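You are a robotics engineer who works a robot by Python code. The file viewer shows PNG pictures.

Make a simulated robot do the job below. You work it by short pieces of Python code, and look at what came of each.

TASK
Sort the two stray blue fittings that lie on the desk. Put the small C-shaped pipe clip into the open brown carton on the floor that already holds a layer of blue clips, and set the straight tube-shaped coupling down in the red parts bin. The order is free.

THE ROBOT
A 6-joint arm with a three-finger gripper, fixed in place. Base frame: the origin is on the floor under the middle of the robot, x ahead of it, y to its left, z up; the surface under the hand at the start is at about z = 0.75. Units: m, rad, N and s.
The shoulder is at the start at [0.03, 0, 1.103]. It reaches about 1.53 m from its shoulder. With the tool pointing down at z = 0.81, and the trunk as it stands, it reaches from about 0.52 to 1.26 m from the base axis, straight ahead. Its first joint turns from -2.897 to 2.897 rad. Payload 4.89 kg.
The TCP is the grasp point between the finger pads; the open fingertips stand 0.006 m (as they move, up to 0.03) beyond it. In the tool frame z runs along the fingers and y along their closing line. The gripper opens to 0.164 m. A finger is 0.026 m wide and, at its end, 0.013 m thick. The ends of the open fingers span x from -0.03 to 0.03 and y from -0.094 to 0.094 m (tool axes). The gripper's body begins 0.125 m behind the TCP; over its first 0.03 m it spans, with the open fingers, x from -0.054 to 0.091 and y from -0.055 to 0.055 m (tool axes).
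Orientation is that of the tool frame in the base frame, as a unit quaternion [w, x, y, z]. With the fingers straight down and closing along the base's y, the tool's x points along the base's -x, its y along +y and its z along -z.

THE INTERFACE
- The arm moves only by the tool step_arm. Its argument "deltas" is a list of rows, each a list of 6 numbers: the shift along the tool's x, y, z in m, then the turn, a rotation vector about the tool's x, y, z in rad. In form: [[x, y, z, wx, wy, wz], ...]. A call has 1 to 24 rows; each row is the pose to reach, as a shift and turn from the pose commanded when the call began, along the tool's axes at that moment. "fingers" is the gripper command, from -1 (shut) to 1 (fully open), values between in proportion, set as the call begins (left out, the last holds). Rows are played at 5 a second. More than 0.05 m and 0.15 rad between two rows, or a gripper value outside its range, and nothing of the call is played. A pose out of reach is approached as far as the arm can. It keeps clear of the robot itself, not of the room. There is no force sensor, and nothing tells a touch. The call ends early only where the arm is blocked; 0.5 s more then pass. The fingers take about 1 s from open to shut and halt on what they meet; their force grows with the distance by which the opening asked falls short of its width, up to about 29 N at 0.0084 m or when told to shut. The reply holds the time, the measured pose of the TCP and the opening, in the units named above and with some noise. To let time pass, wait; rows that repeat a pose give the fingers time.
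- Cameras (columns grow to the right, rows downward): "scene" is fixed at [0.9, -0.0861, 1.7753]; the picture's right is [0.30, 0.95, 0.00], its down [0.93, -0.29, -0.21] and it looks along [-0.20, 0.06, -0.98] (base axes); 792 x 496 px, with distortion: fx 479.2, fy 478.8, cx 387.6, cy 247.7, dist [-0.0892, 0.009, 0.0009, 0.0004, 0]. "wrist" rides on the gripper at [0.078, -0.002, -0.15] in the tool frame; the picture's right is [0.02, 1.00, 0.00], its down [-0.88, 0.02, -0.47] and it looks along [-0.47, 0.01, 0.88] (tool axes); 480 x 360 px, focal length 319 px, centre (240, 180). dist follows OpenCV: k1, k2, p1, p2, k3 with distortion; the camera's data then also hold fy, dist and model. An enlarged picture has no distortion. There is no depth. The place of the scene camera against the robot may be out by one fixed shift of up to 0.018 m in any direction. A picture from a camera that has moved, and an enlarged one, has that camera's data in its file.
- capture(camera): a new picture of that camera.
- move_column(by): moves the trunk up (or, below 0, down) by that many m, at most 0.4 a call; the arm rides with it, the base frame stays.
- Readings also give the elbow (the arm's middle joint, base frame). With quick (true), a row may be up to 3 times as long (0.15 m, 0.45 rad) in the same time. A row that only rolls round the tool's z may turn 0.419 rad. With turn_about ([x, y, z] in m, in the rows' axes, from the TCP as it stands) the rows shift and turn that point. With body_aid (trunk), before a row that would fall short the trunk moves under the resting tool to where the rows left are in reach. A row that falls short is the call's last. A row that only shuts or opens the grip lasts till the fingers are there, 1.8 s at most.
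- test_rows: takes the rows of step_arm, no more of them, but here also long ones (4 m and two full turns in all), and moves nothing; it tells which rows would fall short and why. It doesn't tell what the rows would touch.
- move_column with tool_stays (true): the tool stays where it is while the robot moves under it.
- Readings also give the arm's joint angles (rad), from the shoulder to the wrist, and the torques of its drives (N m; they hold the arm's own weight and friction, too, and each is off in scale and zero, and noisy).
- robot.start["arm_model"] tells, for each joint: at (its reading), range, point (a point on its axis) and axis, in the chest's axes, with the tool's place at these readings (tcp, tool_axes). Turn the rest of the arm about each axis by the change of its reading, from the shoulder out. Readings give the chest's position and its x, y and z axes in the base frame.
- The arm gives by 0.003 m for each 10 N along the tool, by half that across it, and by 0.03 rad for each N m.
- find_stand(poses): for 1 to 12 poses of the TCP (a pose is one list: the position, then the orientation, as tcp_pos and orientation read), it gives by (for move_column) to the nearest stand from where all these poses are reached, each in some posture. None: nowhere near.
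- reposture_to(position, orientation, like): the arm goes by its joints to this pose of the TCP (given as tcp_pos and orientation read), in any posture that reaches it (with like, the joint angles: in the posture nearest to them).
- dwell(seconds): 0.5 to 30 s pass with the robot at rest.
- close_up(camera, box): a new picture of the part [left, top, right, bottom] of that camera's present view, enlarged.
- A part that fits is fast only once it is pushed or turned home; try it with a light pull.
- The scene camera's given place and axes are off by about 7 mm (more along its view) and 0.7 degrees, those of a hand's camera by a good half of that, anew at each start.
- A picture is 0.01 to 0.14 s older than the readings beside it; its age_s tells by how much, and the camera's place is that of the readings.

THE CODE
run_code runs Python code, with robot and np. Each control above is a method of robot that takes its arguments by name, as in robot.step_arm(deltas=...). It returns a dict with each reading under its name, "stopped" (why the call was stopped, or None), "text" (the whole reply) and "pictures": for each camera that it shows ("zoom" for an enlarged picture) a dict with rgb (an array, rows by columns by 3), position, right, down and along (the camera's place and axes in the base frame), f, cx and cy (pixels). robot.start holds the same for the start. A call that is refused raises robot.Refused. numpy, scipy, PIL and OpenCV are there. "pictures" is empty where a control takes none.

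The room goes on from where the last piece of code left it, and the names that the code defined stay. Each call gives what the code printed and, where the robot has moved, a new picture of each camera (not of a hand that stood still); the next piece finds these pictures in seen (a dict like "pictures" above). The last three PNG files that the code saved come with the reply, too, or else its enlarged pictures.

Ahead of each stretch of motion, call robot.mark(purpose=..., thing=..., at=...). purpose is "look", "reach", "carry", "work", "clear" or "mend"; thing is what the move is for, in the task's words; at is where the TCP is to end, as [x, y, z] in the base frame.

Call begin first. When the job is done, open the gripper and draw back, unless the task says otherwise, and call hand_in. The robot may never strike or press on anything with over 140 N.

Request:
begin()

```text
The code runs in /workdir/runs/start0.
clock: 0.0
tcp_pos: [0.5601, 0.3274, 1.0919]
orientation: [0.001, -0.001, 1.0, 0.0]
gripper_width: 0.1638
joint angles: [-0.553, 0.115, 0.0, 2.155, 0.0, 1.571, 0.552]
joint torques: [-1.2, -32.25, 1.17, -26.86, -0.56, -0.2, 0.06]
elbow: [0.089, 0.0341, 1.6932]
trunk travel left (down, up): [-0.15, 0.24]
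chest position: [-0.0002, 0.0002, 1.1024]
chest axes: [[1.0, 0.0004, 0.0], [-0.0004, 1.0, 0.0], [0.0, 0.0, 1.0]]
at 0 s; pictures: scene, wrist
```

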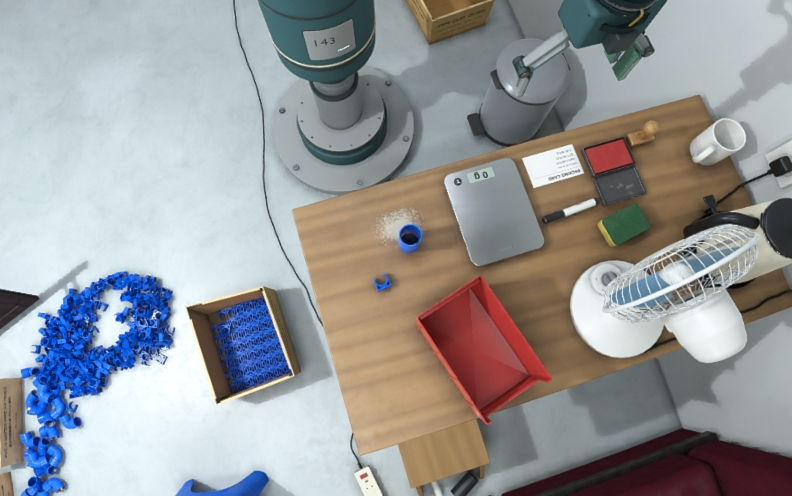

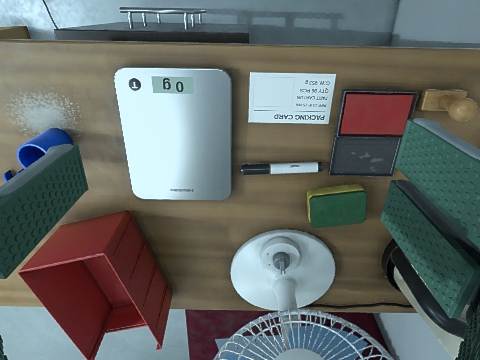

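```python
import json
s=robot.start
for k,v in s.items():
    if k!='pictures': print(k, v)
for c,p in s['pictures'].items():
    print(c,{k:v for k,v in p.items() if k!='rgb'})
z1=robot.close_up(camera='scene',box=[350,200,450,310])
z2=robot.close_up(camera='scene',box=[170,270,320,420])
z3=robot.close_up(camera='scene',box=[400,260,570,430])
for z in (z1,z2,z3): print({k:v for k,v in z['pictures']['zoom'].items() if k!='rgb'}, z['pictures']['zoom']['rgb'].shape)
```

```text
stopped None
text clock: 0.0
tcp_pos: [0.5601, 0.3274, 1.0919]
orientation: [0.001, -0.001, 1.0, 0.0]
gripper_width: 0.1638
joint angles: [-0.553, 0.115, 0.0, 2.155, 0.0, 1.571, 0.552]
joint torques: [-1.2, -32.25, 1.17, -26.86, -0.56, -0.2, 0.06]
elbow: [0.089, 0.0341, 1.6932]
trunk travel left (down, up): [-0.15, 0.24]
chest position: [-0.0002, 0.0002, 1.1024]
chest axes: [[1.0, 0.0004, 0.0], [-0.0004, 1.0, 0.0], [0.0, 0.0, 1.0]]
clock 0.0
tcp_pos [0.5601, 0.3274, 1.0919]
orientation [0.001, -0.001, 1.0, 0.0]
gripper_width 0.1638
joint angles [-0.553, 0.115, 0.0, 2.155, 0.0, 1.571, 0.552]
joint torques [-1.2, -32.25, 1.17, -26.86, -0.56, -0.2, 0.06]
elbow [0.089, 0.0341, 1.6932]
trunk travel left (down, up) [-0.15, 0.24]
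chest position [-0.0002, 0.0002, 1.1024]
chest axes [[1.0, 0.0004, 0.0], [-0.0004, 1.0, 0.0], [0.0, 0.0, 1.0]]
arm_model {'at': [-0.55275, 0.11449, 0.0, 2.15566, 0.0, 1.57062, 0.55205], 'range': [[-2.86234, 2.86234], [-0.90757, 1.46608], [0.0, 0.0], [0.48869, 2.9147], [-2.86234, 2.86234], [-2.00713, 2.00713], [-3.00197, 3.00197]], 'point': [[0.03, 0.0, -0.178], [0.03, 0.0, 0.0], [0.0473, 0.0107, 0.1767], [0.0876, 0.0355, 0.5889], [0.4759, 0.2751, 0.2868], [0.561, 0.3276, 0.2868], [0.561, 0.3276, 0.2218]], 'axis': [[0.0, 0.0, -1.0], [0.0, 0.0, 0.0], [0.0, 0.0, 0.0], [0.0, 0.0, 0.0], [0.8511, 0.525, 0.0], [-0.525, 0.8511, 0.0001], [0.0002, 0.0002, -1.0]], 'slides': [False, False, False, False, False, False, False], 'tcp': [0.5611, 0.3276, -0.0102], 'tool_axes': [[-1.0, -0.0006, -0.0002], [-0.0006, 1.0, 0.0002], [0.0002, 0.0002, -1.0]]}
scene {'position': array([ 0.9   , -0.0861,  1.7753]), 'right': array([0.297 , 0.9549, 0.    ]), 'down': array([ 0.9331, -0.2902, -0.2123]), 'along': array([-0.2027,  0.063 , -0.9772]), 'f': 479.2, 'cx': 387.6, 'cy': 247.7, 'fy': 478.8, 'dist': array([-0.0892,  0.009 ,  0.0009,  0.0004,  0.    ]), 'model': 'radial', 'age_s': 0.026}
wrist {'position': array([0.4826, 0.3274, 1.2433]), 'right': array([-2.300e-02,  9.997e-01,  1.000e-04]), 'down': array([0.8796, 0.0202, 0.4754]), 'along': array([ 0.4752,  0.0111, -0.8798]), 'f': 318.9, 'cx': 240.0, 'cy': 180.0, 'age_s': 0.046}
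{'position': array([ 0.9   , -0.0861,  1.7753]), 'right': array([0.297 , 0.9549, 0.    ]), 'down': array([ 0.9331, -0.2902, -0.2123]), 'along': array([-0.2027,  0.063 , -0.9772]), 'f': 2162.9, 'cx': 339.8, 'cy': 215.9, 'age_s': 0.026} (498, 792, 3)
{'position': array([ 0.9   , -0.0861,  1.7753]), 'right': array([0.297 , 0.9549, 0.    ]), 'down': array([ 0.9331, -0.2902, -0.2123]), 'along': array([-0.2027,  0.063 , -0.9772]), 'f': 1536.9, 'cx': 864.5, 'cy': -71.8, 'age_s': 0.026} (498, 792, 3)
{'position': array([ 0.9   , -0.0861,  1.7753]), 'right': array([0.297 , 0.9549, 0.    ]), 'down': array([ 0.9331, -0.2902, -0.2123]), 'along': array([-0.2027,  0.063 , -0.9772]), 'f': 1366.5, 'cx': 111.5, 'cy': -35.3, 'age_s': 0.026} (498, 792, 3)
at 0 s; pictures: 002_zoom.png, 003_zoom.png, 004_zoom.png
```

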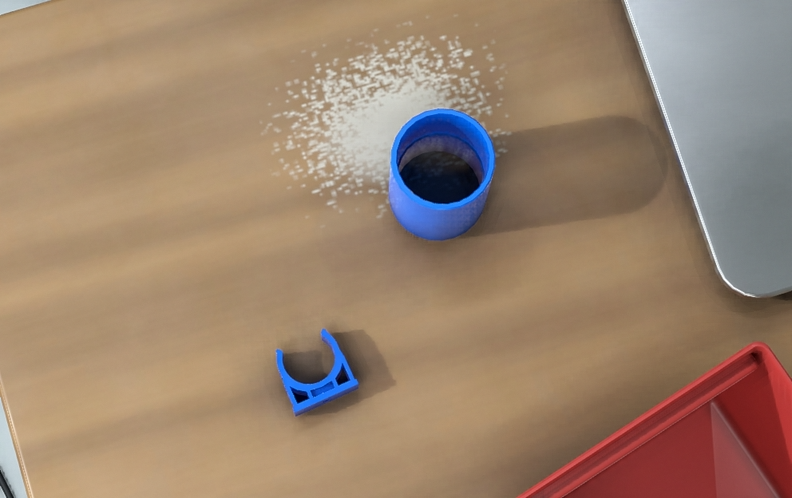

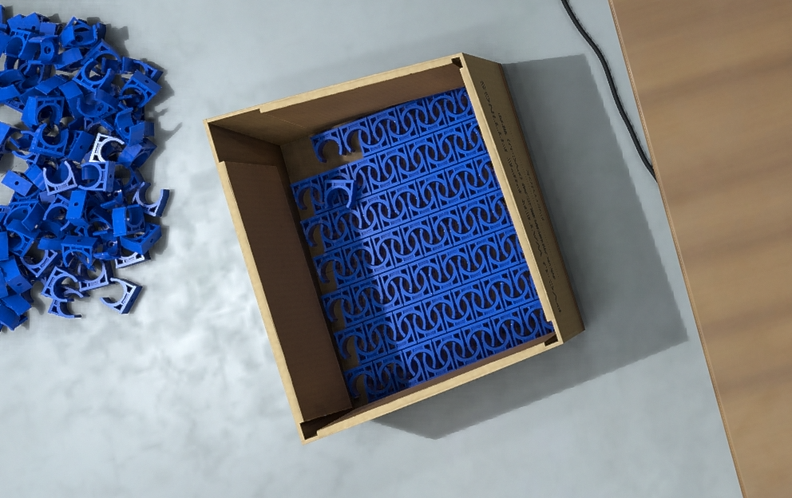

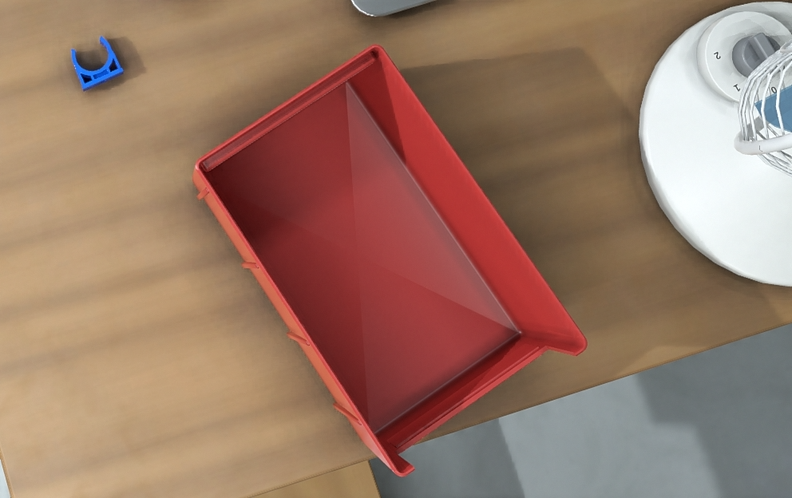

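```python
import cv2
from PIL import Image
from scipy.spatial.transform import Rotation as Rot
def ray(p,u,v):
    if 'dist' in p and p['dist'] is not None:
        K=np.array([[p['f'],0,p['cx']],[0,p.get('fy',p['f']),p['cy']],[0,0,1]])
        x,y=cv2.undistortPoints(np.array([[[u,v]]],float),K,np.array(p['dist'],float))[0,0]
    else:
        x=(u-p['cx'])/p['f']; y=(v-p['cy'])/p['f']
    d=np.array(p['right'])*x+np.array(p['down'])*y+np.array(p['along'])
    return np.array(p['position'],float), d/np.linalg.norm(d)
def onz(p,u,v,z):
    o,d=ray(p,u,v); return o+d*(z-o[2])/d[2]
def proj(p,X):
    r=np.array(X,float)-p['position']; c=np.array([r@p['right'],r@p['down'],r@p['along']])
    if 'dist' in p and p['dist'] is not None:
        K=np.array([[p['f'],0,p['cx']],[0,p.get('fy',p['f']),p['cy']],[0,0,1]])
        return cv2.projectPoints(c[None],np.zeros(3),np.zeros(3),K,np.array(p['dist'],float))[0][0,0]
    return np.array([p['cx']+p['f']*c[0]/c[2],p['cy']+p['f']*c[1]/c[2]])
def tri(*obs):
    A=np.zeros((3,3));b=np.zeros(3);rs=[]
    for p,u,v in obs:
        o,d=ray(p,u,v);M=np.eye(3)-np.outer(d,d);A+=M;b+=M@o;rs.append((M,o))
    X=np.linalg.solve(A,b)
    return X,[round(float(np.linalg.norm(M@(X-o))),4) for M,o in rs]
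np.set_printoptions(precision=4,suppress=True)
S0=s['pictures']['scene'];W0=s['pictures']['wrist']
Z1,Z2,Z3=[z['pictures']['zoom'] for z in (z1,z2,z3)]
a=robot.close_up(camera='wrist',box=[0,90,120,210])['pictures']['zoom']
b=robot.close_up(camera='wrist',box=[0,195,220,360])['pictures']['zoom']
c=robot.close_up(camera='scene',box=[360,212,440,298])['pictures']['zoom']
WA,WB,ZC=a,b,c
for z in (a,b,c): print(z['rgb'].shape,z['f'],z['cx'],z['cy'])
```

```text
(360, 480, 3) 956.7 720.0 270.0
(360, 480, 3) 695.8 523.6 -32.7
(498, 792, 3) 2768.6 324.0 206.6
at 0 s; pictures: 005_zoom.png, 006_zoom.png, 007_zoom.png
```

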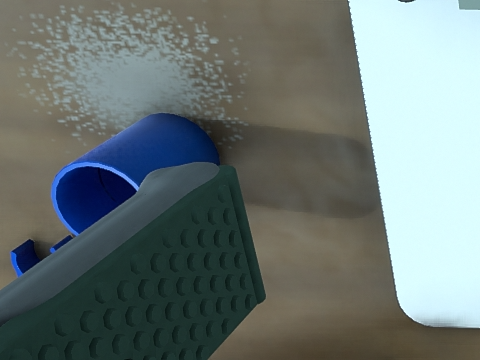

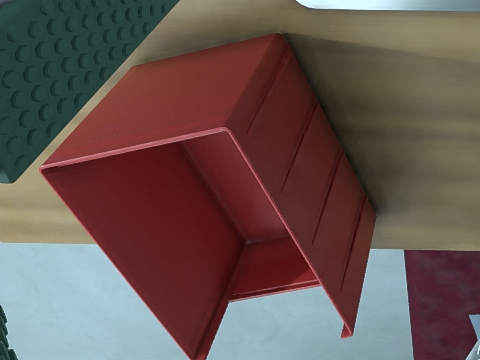

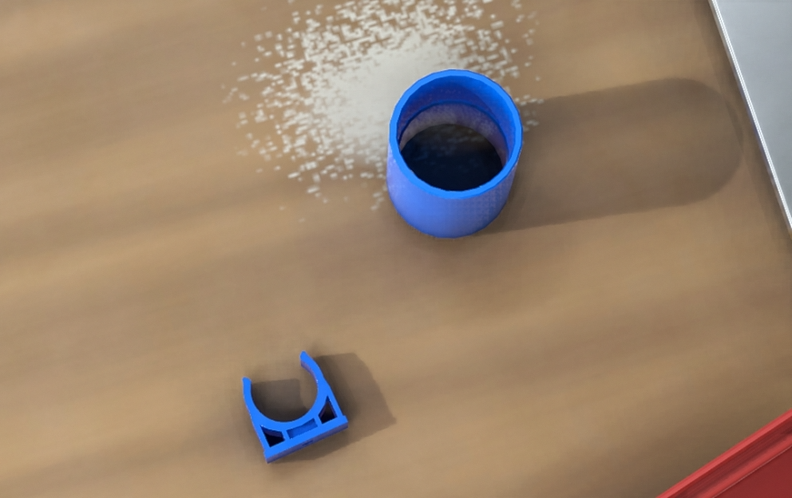

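```python
WC=robot.close_up(camera='wrist',box=[220,50,420,200])['pictures']['zoom']
ZD=robot.close_up(camera='scene',box=[510,130,660,230])['pictures']['zoom']
for nm,p,pts,z in [('coupling top',ZC,[(455,131)],0.82),('coupling bottom',ZC,[(451,175)],0.75),('clip',ZC,[(246,379),(304,353),(345,417),(267,451)],0.765)]:
    for u,v in pts: print(nm,onz(p,u,v,z))
print('bin corners')
print(tri((Z3,375,45),(WB,228,129)))
print(tri((Z3,194,168),(WB,41,169)))
print(tri((Z3,586,345),(WB,349,336)))
print('desk', [onz(S0,u,v,.75) for u,v in [(293,209),(360,455),(700,95)]])
```

```text
coupling top [0.6894 0.0281 0.82  ]
coupling bottom [0.6899 0.0297 0.75  ]
clip [ 0.744  -0.0677  0.765 ]
clip [ 0.7411 -0.0444  0.765 ]
clip [ 0.7683 -0.0371  0.765 ]
clip [ 0.7717 -0.0681  0.765 ]
bin corners
(array([0.818 , 0.1264, 0.8676]), [0.0018, 0.0018])
(array([ 0.8594, -0.0156,  0.8678]), [0.0011, 0.0011])
(array([1.0408, 0.19  , 0.8717]), [0.0026, 0.0026])
desk [array([ 0.5396, -0.1959,  0.75  ]), array([ 1.0824, -0.2017,  0.75  ]), array([0.5462, 0.8361, 0.75  ])]
at 0 s; pictures: 008_zoom.png, 009_zoom.png
```

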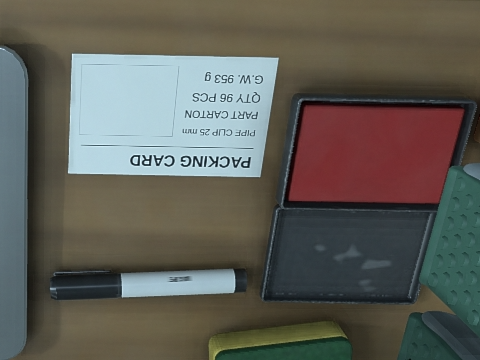

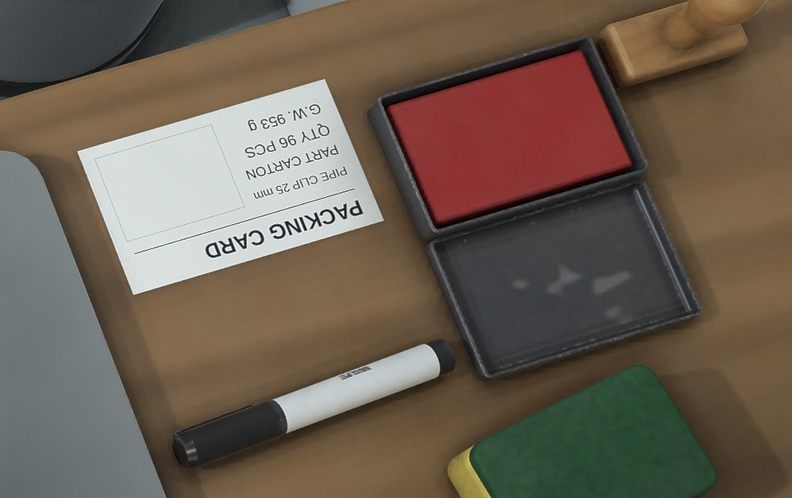

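```python
for a,b in [((78,151),(72,54.5)),((324.5,79.5),(278.5,57.5)),((383.5,220),(260.5,177)),((134,294),(68.5,174))]:
    print(tri((ZD,*a),(WC,*b)), onz(ZD,*a,.75), onz(WC,*b,.75))
# carton
for z in (0.1,0.15,0.2,0.25):
    P=[onz(Z2,u,v,z) for u,v in [(205,121),(464,53),(563,344),(304,443)]]
    print(z,P,[np.linalg.norm(P[i]-P[(i+1)%4]) for i in range(4)])
print('bottom outer',[onz(Z2,u,v,0) for u,v in [(500,62),(585,330)]])
print('inner layer',[onz(Z2,u,v,0.02) for u,v in [(281,146),(351,408)]])
print(robot.find_stand(poses=[[0.76,-0.055,0.76,0,0,1,0],[0.88,-0.59,0.06,0,0,1,0]]))
```

```text
(array([0.5711, 0.3459, 0.7321]), [0.0012, 0.0012]) [0.5774 0.3394 0.75  ] [0.5673 0.3443 0.75  ]
(array([0.5704, 0.4799, 0.7246]), [0.0002, 0.0002]) [0.5783 0.4659 0.75  ] [0.5662 0.4726 0.75  ]
(array([0.649 , 0.4779, 0.7301]), [0.0014, 0.0014]) [0.6534 0.4657 0.75  ] [0.6432 0.4733 0.75  ]
(array([0.6491, 0.3455, 0.7347]), [0.0, 0.0]) [0.6528 0.3391 0.75  ] [0.644  0.3449 0.75  ]
0.1 [array([ 0.5444, -0.7256,  0.1   ]), array([ 0.5558, -0.4389,  0.1   ]), array([ 0.8862, -0.4145,  0.1   ]), array([ 0.9025, -0.6973,  0.1   ])] [np.float64(0.2869156820665443), np.float64(0.3313213362151324), np.float64(0.2832219792778988), np.float64(0.35919798735380265)]
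0.15 [array([ 0.555 , -0.7065,  0.15  ]), array([ 0.5661, -0.4283,  0.15  ]), array([ 0.8866, -0.4047,  0.15  ]), array([ 0.9024, -0.6791,  0.15  ])] [np.float64(0.2783525685326535), np.float64(0.32143291813433694), np.float64(0.27476910578425884), np.float64(0.3484775794461502)]
0.2 [array([ 0.5656, -0.6874,  0.2   ]), array([ 0.5763, -0.4178,  0.2   ]), array([ 0.887 , -0.3949,  0.2   ]), array([ 0.9023, -0.6608,  0.2   ])] [np.float64(0.26978945499876283), np.float64(0.3115445000535415), np.float64(0.266316232290619), np.float64(0.3377571715384979)]
0.25 [array([ 0.5762, -0.6683,  0.25  ]), array([ 0.5866, -0.4073,  0.25  ]), array([ 0.8874, -0.3851,  0.25  ]), array([ 0.9022, -0.6426,  0.25  ])] [np.float64(0.26122634146487195), np.float64(0.30165608197274596), np.float64(0.2578633587969791), np.float64(0.32703676363084533)]
bottom outer [array([ 0.5578, -0.4226,  0.    ]), array([ 0.8781, -0.4068,  0.    ])]
inner layer [array([ 0.5807, -0.6797,  0.02  ]), array([ 0.8821, -0.6692,  0.02  ])]
{'stopped': None, 'text': 'by: None', 'by': None, 'pictures': {}}
at 0 s; pictures: scene, wrist
```

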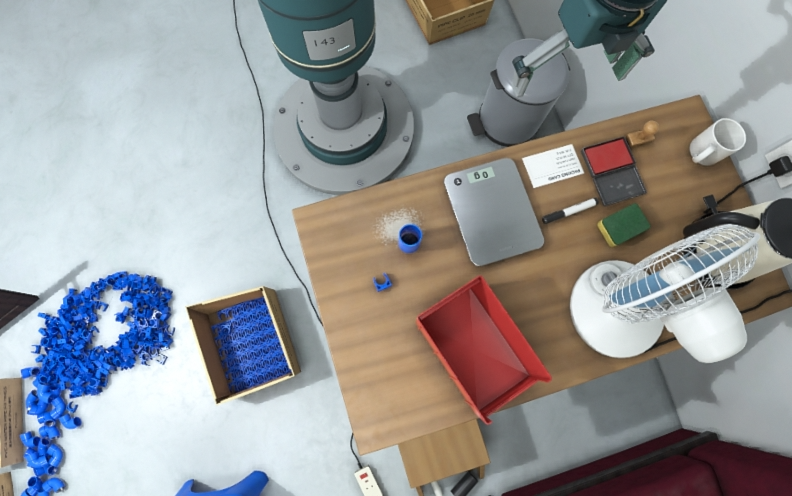

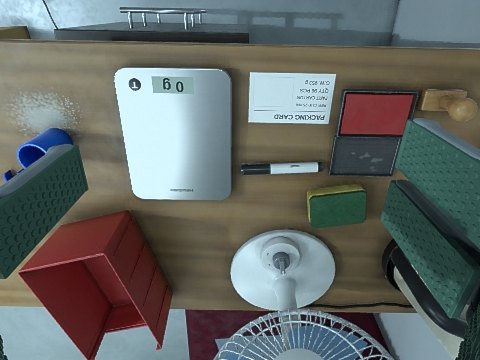

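```python
ZE=robot.close_up(camera='scene',box=[180,280,300,350])['pictures']['zoom']
ZF=robot.close_up(camera='scene',box=[190,340,310,410])['pictures']['zoom']
for xy in [(0.73,-0.55),(0.68,-0.53),(0.65,-0.52)]:
    for z in (0.05,0.08,0.1,0.12,0.15,0.2,0.25):
        print(xy,z,robot.find_stand(poses=[[xy[0],xy[1],z,0,0,1,0]])['by'], robot.find_stand(poses=[[xy[0],xy[1],z,0,0,1,0],[0.76,-0.055,0.75,0,0,1,0]])['by'])
```

```text
(0.73, -0.55) 0.05 None None
(0.73, -0.55) 0.08 None None
(0.73, -0.55) 0.1 None None
(0.73, -0.55) 0.12 None None
(0.73, -0.55) 0.15 None None
(0.73, -0.55) 0.2 None None
(0.73, -0.55) 0.25 None None
(0.68, -0.53) 0.05 None None
(0.68, -0.53) 0.08 None None
(0.68, -0.53) 0.1 None None
(0.68, -0.53) 0.12 None None
(0.68, -0.53) 0.15 None None
(0.68, -0.53) 0.2 None None
(0.68, -0.53) 0.25 -0.1 -0.1
(0.65, -0.52) 0.05 None None
(0.65, -0.52) 0.08 None None
(0.65, -0.52) 0.1 None None
(0.65, -0.52) 0.12 None None
(0.65, -0.52) 0.15 None None
(0.65, -0.52) 0.2 None None
(0.65, -0.52) 0.25 None None
at 0 s; pictures: scene, wrist, 012_zoom.png, 013_zoom.png
```

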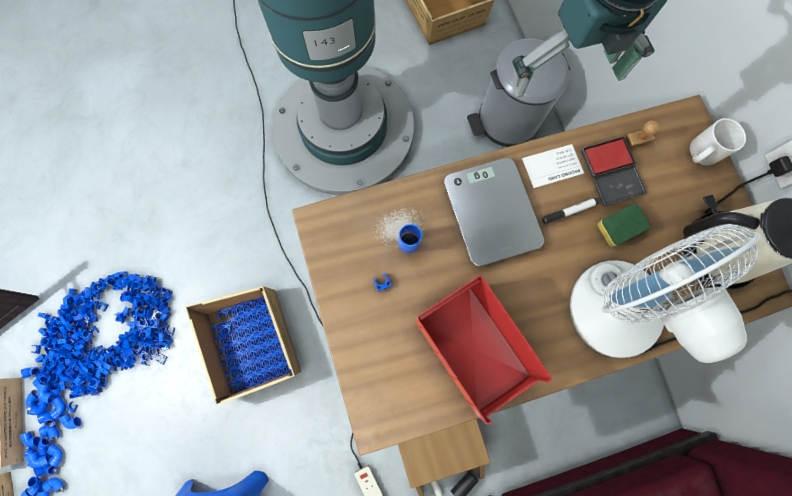

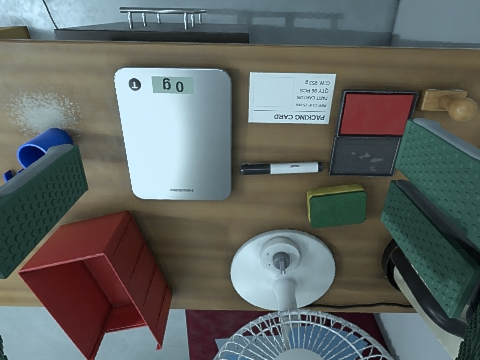

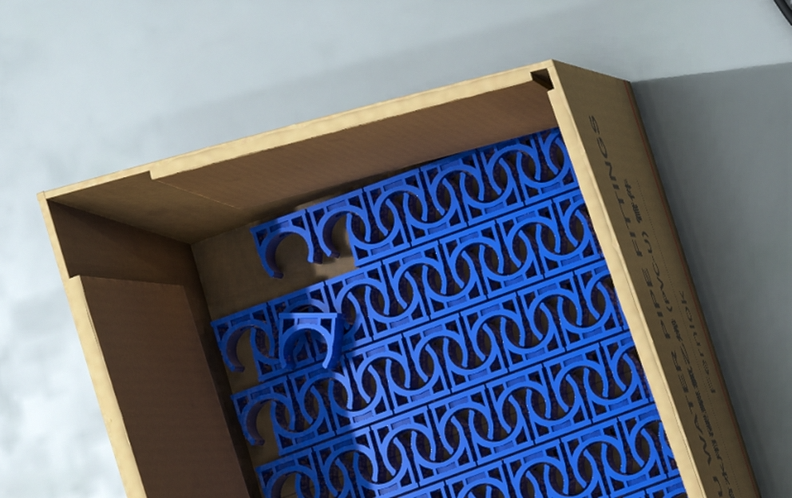

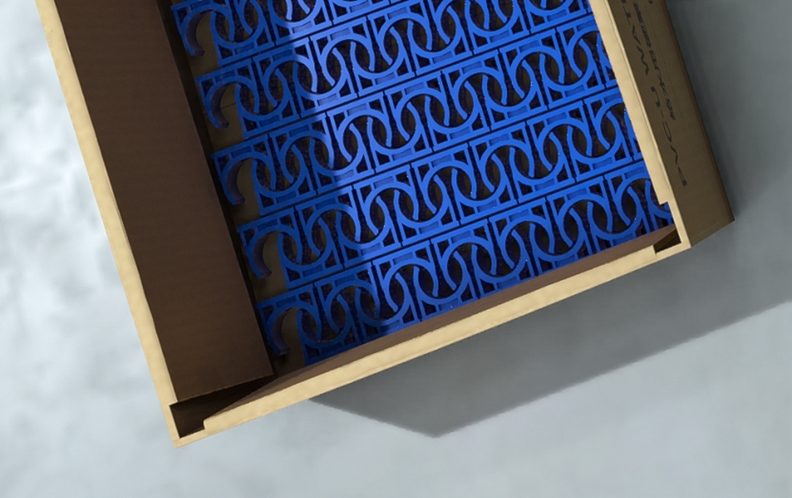

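```python
def height(p1,top,p2,bot,zb):
    B=onz(p2,*bot,zb); o,d=ray(p1,*top)
    t=((B-o)[:2]@d[:2])/(d[:2]@d[:2]); T=o+t*d
    return B,T
print(height(ZE,(553,60),ZE,(630,82),0))
print(height(ZF,(690,248),ZF,(734,219),0))
print(height(ZE,(48,202),ZE,(191,244),0.004))
for z in (0.15,0.18,0.2):
    print(z,[onz(p,u,v,z) for p,u,v in [(ZE,38,193),(ZE,553,60),(ZF,690,248),(ZF,177,447)]])
print('fan base',tri((S0,607,278),(W0,281,258)))
ZG=robot.close_up(camera='scene',box=[560,190,792,380])['pictures']['zoom']
WG=robot.close_up(camera='wrist',box=[190,210,410,360])['pictures']['zoom']
for z in (0.95,1.0,1.05,1.1,1.15):
    print(z,onz(S0,604,305,z),onz(S0,757,237,z),onz(S0,680,255,z),onz(W0,290,311,z))
```

```text
(array([ 0.5603, -0.4219,  0.    ]), array([ 0.5669, -0.4283,  0.1575]))
(array([ 0.877 , -0.4065,  0.    ]), array([ 0.8861, -0.4069,  0.1399]))
(array([ 0.5768, -0.6857,  0.004 ]), array([ 0.571 , -0.6825,  0.2058]))
0.15 [array([ 0.5531, -0.7077,  0.15  ]), array([ 0.5653, -0.4299,  0.15  ]), array([ 0.8862, -0.4049,  0.15  ]), array([ 0.9034, -0.6798,  0.15  ])]
0.18 [array([ 0.5595, -0.6963,  0.18  ]), array([ 0.5715, -0.4236,  0.18  ]), array([ 0.8865, -0.399 ,  0.18  ]), array([ 0.9033, -0.6688,  0.18  ])]
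0.2 [array([ 0.5638, -0.6886,  0.2   ]), array([ 0.5756, -0.4194,  0.2   ]), array([ 0.8866, -0.3951,  0.2   ]), array([ 0.9033, -0.6615,  0.2   ])]
fan base (array([0.8971, 0.411 , 0.7795]), [0.0045, 0.0045])
0.95 [0.9392 0.2983 0.95  ] [0.9142 0.6343 0.95  ] [0.8993 0.4705 0.95  ] [0.8395 0.4029 0.95  ]
1.0 [0.9368 0.275  1.    ] [0.9134 0.5907 1.    ] [0.8993 0.4368 1.    ] [0.7787 0.39   1.    ]
1.05 [0.9345 0.2517 1.05  ] [0.9125 0.547  1.05  ] [0.8994 0.4031 1.05  ] [0.7178 0.3771 1.05  ]
1.1 [0.9321 0.2284 1.1   ] [0.9117 0.5034 1.1   ] [0.8994 0.3694 1.1   ] [0.657  0.3643 1.1   ]
1.15 [0.9297 0.2052 1.15  ] [0.9108 0.4597 1.15  ] [0.8995 0.3356 1.15  ] [0.5961 0.3514 1.15  ]
at 0 s; pictures: 057_zoom.png, 058_zoom.png
```

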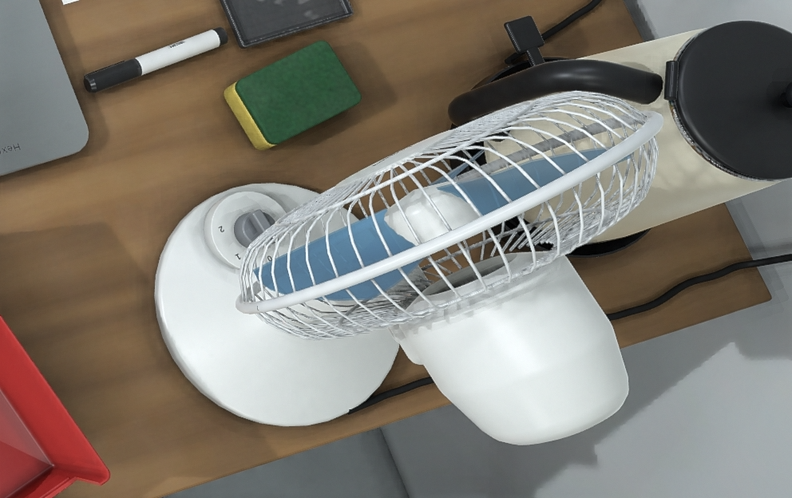

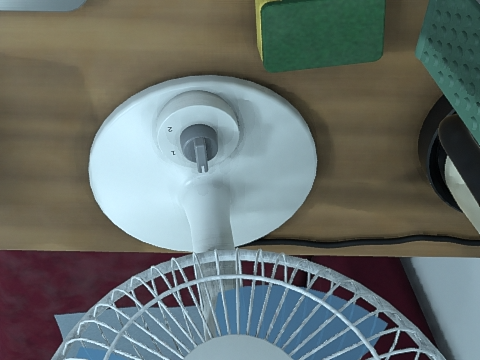

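```python
R0=np.diag([-1.,1.,-1.])
def Ryaw(deg): return Rot.from_euler('z',deg,degrees=True).as_matrix()@R0
def quat(R):
    q=Rot.from_matrix(R).as_quat(); return [q[3],q[0],q[1],q[2]]
def Rq(q): return Rot.from_quat([q[1],q[2],q[3],q[0]]).as_matrix()
cmd={'p':np.array(s['tcp_pos']),'R':R0.copy(),'yaw':0.0}
def rows_of(poses):
    return [list(map(float,np.r_[cmd['R'].T@(p-cmd['p']),Rot.from_matrix(cmd['R'].T@Ryaw(y)).as_rotvec()])) for p,y in poses]
def ease(n):
    t=np.arange(1,n+1)/n; return t*t*(3-2*t)
def line(p1,y1,n):
    p1=np.array(p1,float); return [(cmd['p']+(p1-cmd['p'])*e,cmd['yaw']+(y1-cmd['yaw'])*e) for e in ease(n)]
def steps(poses):
    P=np.array([cmd['p']]+[p for p,y in poses]);Y=np.radians([cmd['yaw']]+[y for p,y in poses])
    return np.linalg.norm(np.diff(P,axis=0),axis=1).max(),np.abs(np.diff(Y)).max()
log=[]
def go(poses,fingers=None,**kw):
    a=dict(deltas=rows_of(poses),**kw)
    if fingers is not None: a['fingers']=float(fingers)
    r=robot.step_arm(**a)
    cmd['p']=np.array(poses[-1][0]);cmd['yaw']=poses[-1][1];cmd['R']=Ryaw(cmd['yaw'])
    print(r['text']);print('stopped',r['stopped'],'cmd',cmd['p'],cmd['yaw'],'err',np.array(r['tcp_pos'])-cmd['p'])
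    log.append(r);return r
def fw(w): return 2*w/0.164-1
P=line([0.685,0.033,0.90],-74,15)
print(steps(P)); print(robot.test_rows(deltas=rows_of(P))['text'])
robot.mark(purpose='reach',thing='straight tube-shaped coupling',at=[0.685,0.033,0.81])
r1=go(P,fingers=fw(0.095))
```

```text
(np.float64(0.037240454627769634), np.float64(0.12896302484810263))
every row is in reach
clock: 3.5
tcp_pos: [0.6855, 0.0323, 0.9007]
orientation: [-0.001, 0.601, 0.8, -0.001]
gripper_width: 0.0944
joint angles: [-0.049, 0.419, 0.0, 2.527, 0.0, 1.573, 1.337]
joint torques: [-2.35, -40.33, 2.04, -20.67, -0.58, -0.27, 0.02]
elbow: [0.2706, 0.0144, 1.6446]
joints allow a turn about the tool's z of: [1.571, -4.363]
trunk travel left (down, up): [-0.15, 0.24]
chest position: [-0.0001, 0.0001, 1.1024]
chest axes: [[1.0, 0.0, -0.0001], [0.0, 1.0, 0.0001], [0.0001, -0.0001, 1.0]]
stopped None cmd [0.685 0.033 0.9  ] -74.0 err [ 0.0005 -0.0007  0.0007]
at 4 s; pictures: scene, wrist
```

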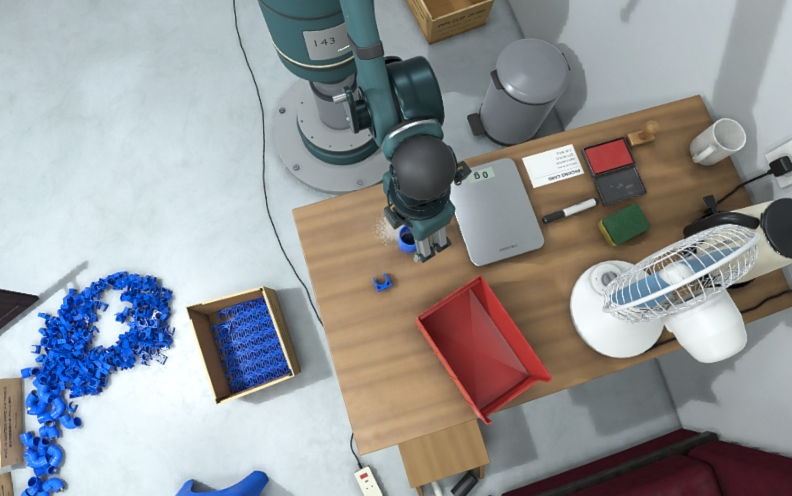

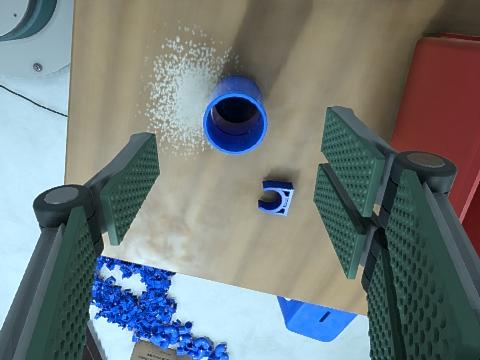

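```python
W1=seen['wrist'];S1=seen['scene']
print({k:v for k,v in W1.items() if k!='rgb'})
W1a=robot.close_up(camera='wrist',box=[130,20,310,170])['pictures']['zoom']
W1b=robot.close_up(camera='wrist',box=[236,165,316,225])['pictures']['zoom']
S1a=robot.close_up(camera='scene',box=[360,180,490,280])['pictures']['zoom']
```

```text
{'position': array([0.6621, 0.107 , 1.0511]), 'right': array([ 0.9538,  0.3004, -0.0014]), 'down': array([ 0.2654, -0.8403,  0.4727]), 'along': array([ 0.1409, -0.4512, -0.8812]), 'f': 318.9, 'cx': 240.0, 'cy': 180.0, 'age_s': 0.035}
at 4 s; pictures: 062_zoom.png, 063_zoom.png, 064_zoom.png
```

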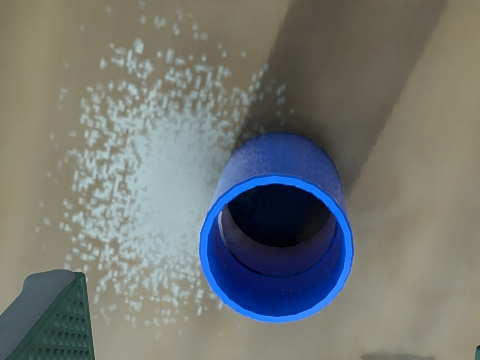

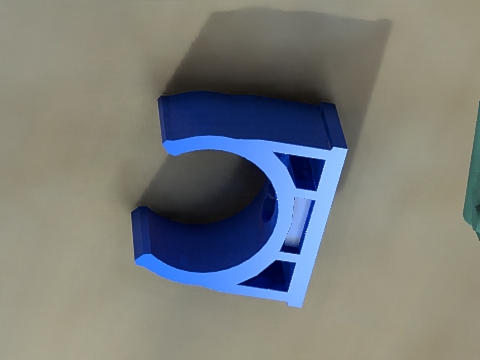

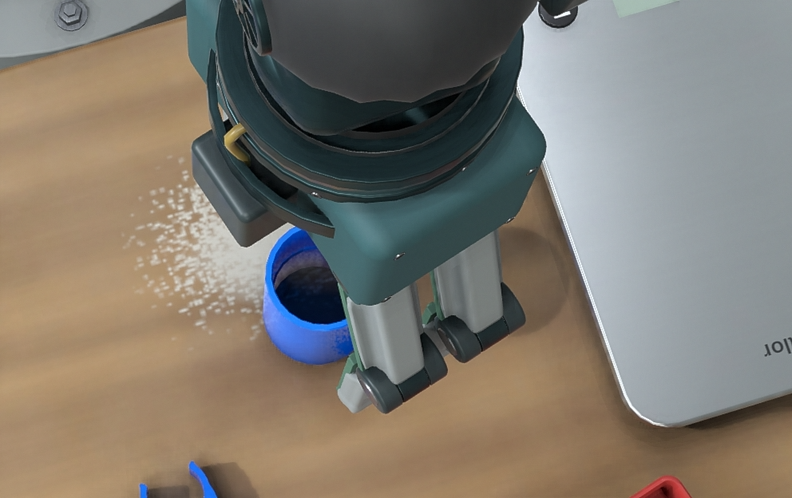

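```python
def projN(p,X):
    r=X-p['position']; c=np.stack([r@p['right'],r@p['down'],r@p['along']],-1)
    return np.stack([p['cx']+p['f']*c[...,0]/c[...,2],p['cy']+p['f']*c[...,1]/c[...,2]],-1)
def ortho(p,z,x0,x1,y0,y1,res=0.0004):
    xs=np.arange(x0,x1,res);ys=np.arange(y0,y1,res)
    X=np.stack(list(np.meshgrid(xs,ys,indexing='ij'))+[np.full((len(xs),len(ys)),z)],-1)
    uv=projN(p,X).astype(np.float32)
    return cv2.remap(np.ascontiguousarray(p['rgb']),uv[...,0],uv[...,1],cv2.INTER_CUBIC)
def hp(im):
    g=im[...,2].astype(np.float32); return cv2.GaussianBlur(g,(0,0),1.5)-cv2.GaussianBlur(g,(0,0),6)
for z in (0.73,0.74,0.745,0.75,0.76):
    o1=ortho(W1a,z,0.59,0.72,-0.07,0.10); T=hp(o1)[50:160,60:330]
    out=[]
    for p in (WA,Z1):
        o=ortho(p,z,0.59,0.72,-0.07,0.10)
        m=cv2.matchTemplate(hp(o),T,cv2.TM_CCOEFF_NORMED);_,mx,_,l=cv2.minMaxLoc(m)
        out.append((round(mx,2),round((l[1]-50)*0.0004,4),round((l[0]-60)*0.0004,4)))
    print(z,out)
Image.fromarray(np.hstack([ortho(p,0.745,0.59,0.80,-0.09,0.10,0.0005) for p in (W1a,WA,Z1)])).save('o.png')
```

```text
0.73 [(0.58, 0.0108, -0.0068), (0.21, 0.0064, 0.0064)]
0.74 [(0.75, 0.0064, -0.0036), (0.42, 0.008, 0.0012)]
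0.745 [(0.81, 0.0044, -0.002), (0.56, 0.0088, -0.0008)]
0.75 [(0.84, 0.0024, -0.0004), (0.68, 0.0096, -0.0032)]
0.76 [(0.81, -0.0016, 0.0032), (0.78, 0.0108, -0.0072)]
at 4 s; pictures: o.png
```

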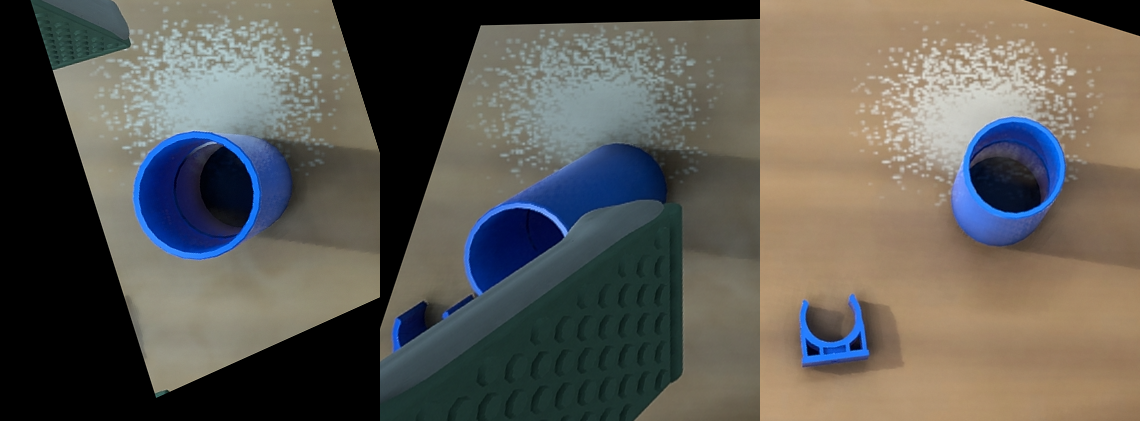

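```python
from scipy.optimize import least_squares
zd=0.752
top=[(199.5,248),(276,174),(353.5,248),(276,323),(222,196),(331,196),(222,301),(331,301)]
bot=[(281,131),(250,139),(315,142),(234,154),(333,160)]
topA=[(51,193),(60,170),(85,161),(110,165),(58,218)]
def res(v):
    x,y,r,zt=v;o=[]
    for u,w in top: o.append(np.linalg.norm(onz(W1a,u,w,zt)[:2]-[x,y])-r)
    for u,w in bot: o.append(np.linalg.norm(onz(W1a,u,w,zd)[:2]-[x,y])-r)
    return o
f=least_squares(res,[0.68,0.03,0.024,0.82]);print(f.x,np.abs(f.fun).max())
cx,cy,cr,czt=f.x
def draw(p,curves,name):
    im=cv2.resize(np.ascontiguousarray(p['rgb']),None,fx=2,fy=2,interpolation=cv2.INTER_CUBIC)
    for c in curves:
        uv=projN(p,np.array(c,float))*2+0.5
        cv2.polylines(im,[np.int32(uv*16)],True,(255,255,0),1,cv2.LINE_AA,4)
    Image.fromarray(im).save(name)
th=np.linspace(0,2*np.pi,60)
circ=lambda z:np.c_[cx+cr*np.cos(th),cy+cr*np.sin(th),np.full(60,z)]
draw(W1a,[circ(zd),circ(czt)],'a.png');draw(WA,[circ(zd),circ(czt)],'b.png')
print('clip',height(W1b,(347,149),W1b,(334,104),zd),height(W1b,(163,143),W1b,(159,97),zd),height(W1b,(135,259),W1b,(132,213),zd))
print([onz(W1b,u,v,0.768) for u,v in [(347,149),(301,307),(163,143),(135,259)]])
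print('bin near-right bottom',onz(W1,424,33,zd),onz(WB,278,34,zd),onz(WB,133,66,zd),onz(WB,377,213,zd))
for z in (0.87,0.875,0.88):
    print(z,[onz(WB,u,v,z) for u,v in [(228,129),(41,169),(349,336)]],[onz(Z3,u,v,z) for u,v in [(375,45),(194,168),(586,345),(403,476)]])
```

```text
[0.6816 0.0332 0.0239 0.8223] 0.0006205658278763265
clip (array([ 0.7634, -0.0322,  0.752 ]), array([ 0.7634, -0.0323,  0.768 ])) (array([ 0.7332, -0.0403,  0.752 ]), array([ 0.7329, -0.0404,  0.7684])) (array([ 0.7365, -0.0646,  0.752 ]), array([ 0.7364, -0.0647,  0.7673]))
[array([ 0.7634, -0.0323,  0.768 ]), array([ 0.7678, -0.065 ,  0.768 ]), array([ 0.733 , -0.0406,  0.768 ]), array([ 0.7362, -0.0643,  0.768 ])]
bin near-right bottom [0.8168 0.1368 0.752 ] [0.8169 0.1273 0.752 ] [ 0.8532 -0.0035  0.752 ] [1.0282 0.1946 0.752 ]
0.87 [array([0.8171, 0.129 , 0.87  ]), array([ 0.8579, -0.0129,  0.87  ]), array([1.0456, 0.1912, 0.87  ])] [array([0.8171, 0.1244, 0.87  ]), array([ 0.8588, -0.0166,  0.87  ]), array([1.0399, 0.188 , 0.87  ]), array([1.0797, 0.0494, 0.87  ])]
0.875 [array([0.8126, 0.1317, 0.875 ]), array([ 0.8529, -0.0083,  0.875 ]), array([1.0381, 0.193 , 0.875 ])] [array([0.8176, 0.1232, 0.875 ]), array([ 0.859, -0.017,  0.875]), array([1.0391, 0.1865, 0.875 ]), array([1.0788, 0.0486, 0.875 ])]
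0.88 [array([0.8081, 0.1343, 0.88  ]), array([ 0.8479, -0.0038,  0.88  ]), array([1.0306, 0.1949, 0.88  ])] [array([0.818, 0.122, 0.88 ]), array([ 0.8592, -0.0173,  0.88  ]), array([1.0383, 0.185 , 0.88  ]), array([1.0778, 0.0479, 0.88  ])]
at 4 s; pictures: a.png, b.png
```

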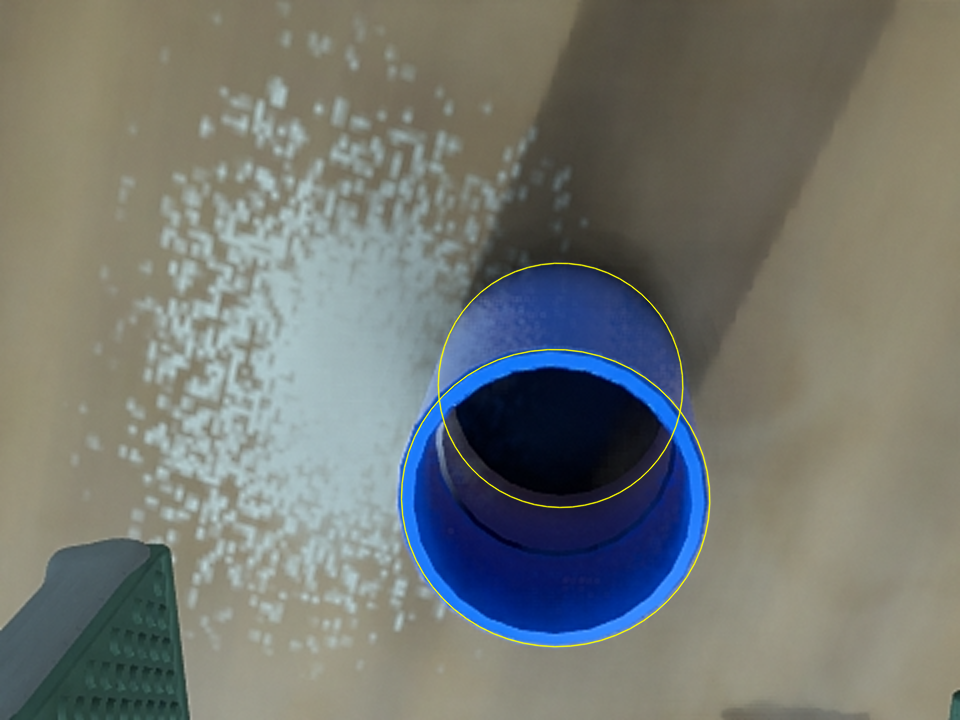

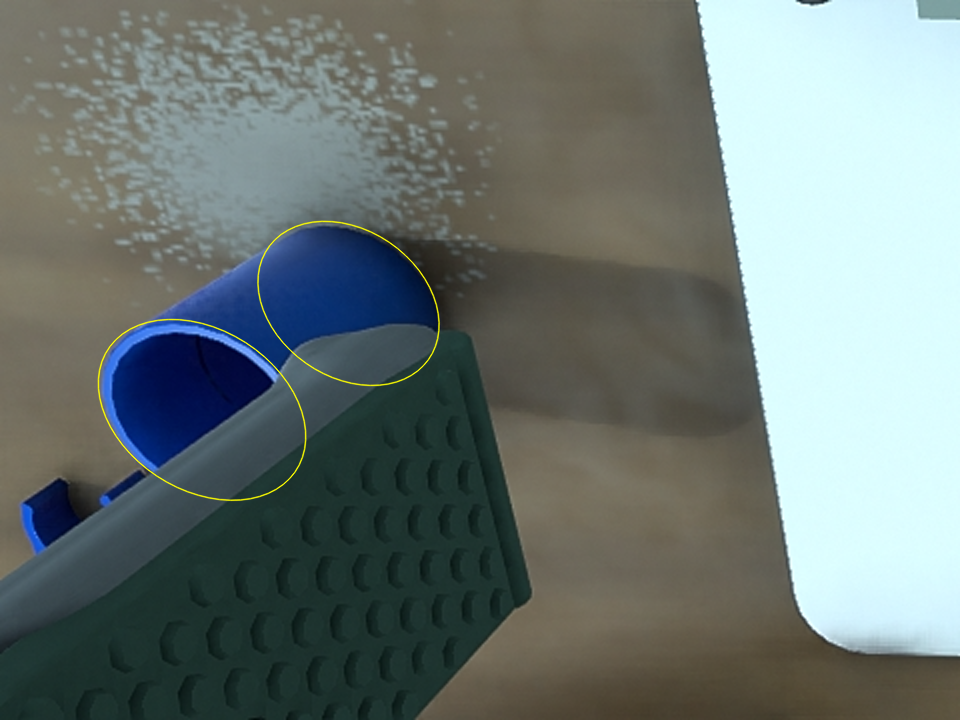

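```python
def toolcam(p,r):
    R=Rq(r['orientation']);t=np.array(r['tcp_pos'])
    q=dict(p);q['position']=R.T@(p['position']-t)
    for k in ('right','down','along'): q[k]=R.T@p[k]
    return q
T1=toolcam(W1,r1)
def ony(p,u,v,y):
    o,d=ray(p,u,v);return o+d*(y-o[1])/d[1]
for u,v,sg in [(155,133.5,-1),(160,173,-1),(327,107,1),(321,150,1),(319,164,1),(314,200,1)]:
    print(ony(T1,u,v,sg*0.0472))
robot.mark(purpose='reach',thing='straight tube-shaped coupling',at=[0.682,0.033,0.803])
P=line([0.682,0.033,0.803],-74,6)
r2=go(P)
r3=go([P[-1]],fingers=-1)
```

```text
[ 0.0168 -0.0472  0.0163]
[-0.0083 -0.0472  0.0179]
[0.0317 0.0472 0.0235]
[0.0066 0.0472 0.0222]
[-0.0023  0.0472  0.0219]
[-0.0267  0.0472  0.0206]
clock: 5.2
tcp_pos: [0.6829, 0.0334, 0.8051]
orientation: [0.0, 0.601, 0.8, -0.002]
gripper_width: 0.0944
joint angles: [-0.051, 0.581, 0.0, 2.71, -0.002, 1.573, 1.339]
joint torques: [-1.98, -42.96, 1.99, -16.54, -0.55, -0.25, 0.13]
elbow: [0.3551, 0.0176, 1.5984]
joints allow a turn about the tool's z of: [1.571, -4.363]
trunk travel left (down, up): [-0.15, 0.24]
chest position: [-0.0003, 0.0002, 1.1024]
chest axes: [[1.0, 0.0, 0.0001], [0.0, 1.0, 0.0], [-0.0001, 0.0, 1.0]]
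stopped None cmd [0.682 0.033 0.803] -74.0 err [0.0009 0.0004 0.0021]
clock: 6.8
tcp_pos: [0.683, 0.0334, 0.8051]
orientation: [0.0, 0.601, 0.8, -0.002]
gripper_width: 0.0465
joint angles: [-0.051, 0.581, 0.0, 2.71, -0.002, 1.573, 1.339]
joint torques: [-2.28, -42.89, 1.75, -16.97, -0.47, -0.26, 0.19]
elbow: [0.3551, 0.0176, 1.5984]
joints allow a turn about the tool's z of: [1.571, -4.363]
trunk travel left (down, up): [-0.15, 0.24]
chest position: [-0.0002, 0.0002, 1.1024]
chest axes: [[1.0, 0.0, 0.0], [0.0, 1.0, 0.0], [0.0, 0.0, 1.0]]
stopped None cmd [0.682 0.033 0.803] -74.0 err [0.001  0.0004 0.0021]
at 7 s; pictures: scene, wrist
```

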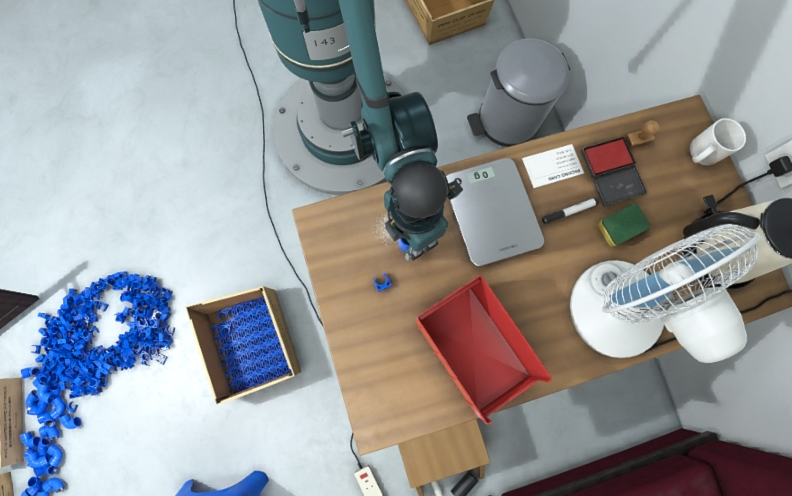

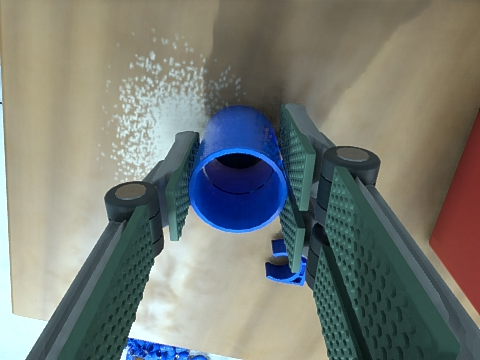

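```python
W2=seen['wrist']
W2a=robot.close_up(camera='wrist',box=[90,20,330,200])['pictures']['zoom']
W2b=robot.close_up(camera='wrist',box=[240,225,330,293])['pictures']['zoom']
fl=[onz(Z3,u,v,0.762) for u,v in [(348,82),(521,334),(370,432),(208,175)]];print(fl,np.mean(fl,0))
def spline(pts,yaws,n,rad=0.06):
    # polyline with rounded corners, eased timing
    pts=[cmd['p']]+[np.array(p,float) for p in pts]; C=[pts[0]]
    for i in range(1,len(pts)-1):
        a,b,c=pts[i-1:i+2];la,lc=np.linalg.norm(a-b),np.linalg.norm(c-b)
        rr=rad[i-1] if hasattr(rad,'__len__') else rad
        A=b+(a-b)/la*min(rr,la*(0.5 if i>1 else 0.9));B=b+(c-b)/lc*min(rr,lc*(0.5 if i<len(pts)-2 else 0.9))
        for t in np.linspace(0,1,30): C.append((1-t)**2*A+2*t*(1-t)*b+t*t*B)
    C.append(pts[-1]);C=np.array(C);L=np.r_[0,np.cumsum(np.linalg.norm(np.diff(C,axis=0),axis=1))]
    t=(np.arange(n)+0.5)/n; v=np.minimum(1,np.minimum(t,1-t)/0.22); e=np.cumsum(v)/v.sum()
    y0=cmd['yaw'];y1,e0,e1=yaws
    out=[]
    for k in e:
        w=np.clip((k-e0)/(e1-e0),0,1);w=0.5*w+0.5*w*w*(3-2*w)
        out.append((np.array([np.interp(k*L[-1],L,C[:,j]) for j in range(3)]),y0+(y1-y0)*w))
    return out
B=np.array([0.935,0.085])
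P=spline([[0.690,0.035,0.965],[B[0],B[1],0.965],[B[0],B[1],0.835]],(-74,0,1),18,rad=[0.09,0.055])
for p,y in P: print(p)
print(steps(P),robot.test_rows(deltas=rows_of(P))['text'])
robot.mark(purpose='carry',thing='straight tube-shaped coupling',at=[0.935,0.085,0.807])
r4=go(P)
```

```text
[array([0.8275, 0.1209, 0.762 ]), array([1.0356, 0.1791, 0.762 ]), array([1.0666, 0.0533, 0.762 ]), array([ 0.8617, -0.    ,  0.762 ])] [0.9479 0.0883 0.762 ]
[0.6822 0.0331 0.8074]
[0.6829 0.0332 0.8206]
[0.684  0.0335 0.8426]
[0.6855 0.0339 0.8734]
[0.6908 0.035  0.9077]
[0.7068 0.0384 0.9382]
[0.7347 0.0441 0.9577]
[0.7681 0.0509 0.9647]
[0.8022 0.0579 0.965 ]
[0.8364 0.0649 0.965 ]
[0.8705 0.0718 0.965 ]
[0.9044 0.0788 0.9617]
[0.9295 0.0839 0.9395]
[0.935  0.085  0.9054]
[0.935  0.085  0.8746]
[0.935  0.085  0.8526]
[0.935  0.085  0.8394]
[0.935 0.085 0.835]
(np.float64(0.03486858772140069), np.float64(0.0)) every row is in reach
clock: 10.9
tcp_pos: [0.9366, 0.0875, 0.8347]
orientation: [0.0, 0.601, 0.8, -0.002]
gripper_width: 0.0465
joint angles: [-0.096, 0.794, 0.0, 2.353, -0.002, 1.573, 1.384]
joint torques: [-2.02, -59.04, 1.81, -24.32, -0.73, -0.33, 0.12]
elbow: [0.4488, 0.0403, 1.5155]
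joints allow a turn about the tool's z of: [1.571, -4.363]
trunk travel left (down, up): [-0.15, 0.24]
chest position: [-0.0002, 0.0002, 1.1024]
chest axes: [[1.0, 0.0, 0.0], [0.0, 1.0, 0.0], [0.0, 0.0, 1.0]]
stopped None cmd [0.935 0.085 0.835] -74.0 err [ 0.0016  0.0025 -0.0003]
at 11 s; pictures: scene, wrist, 068_zoom.png, 069_zoom.png
```

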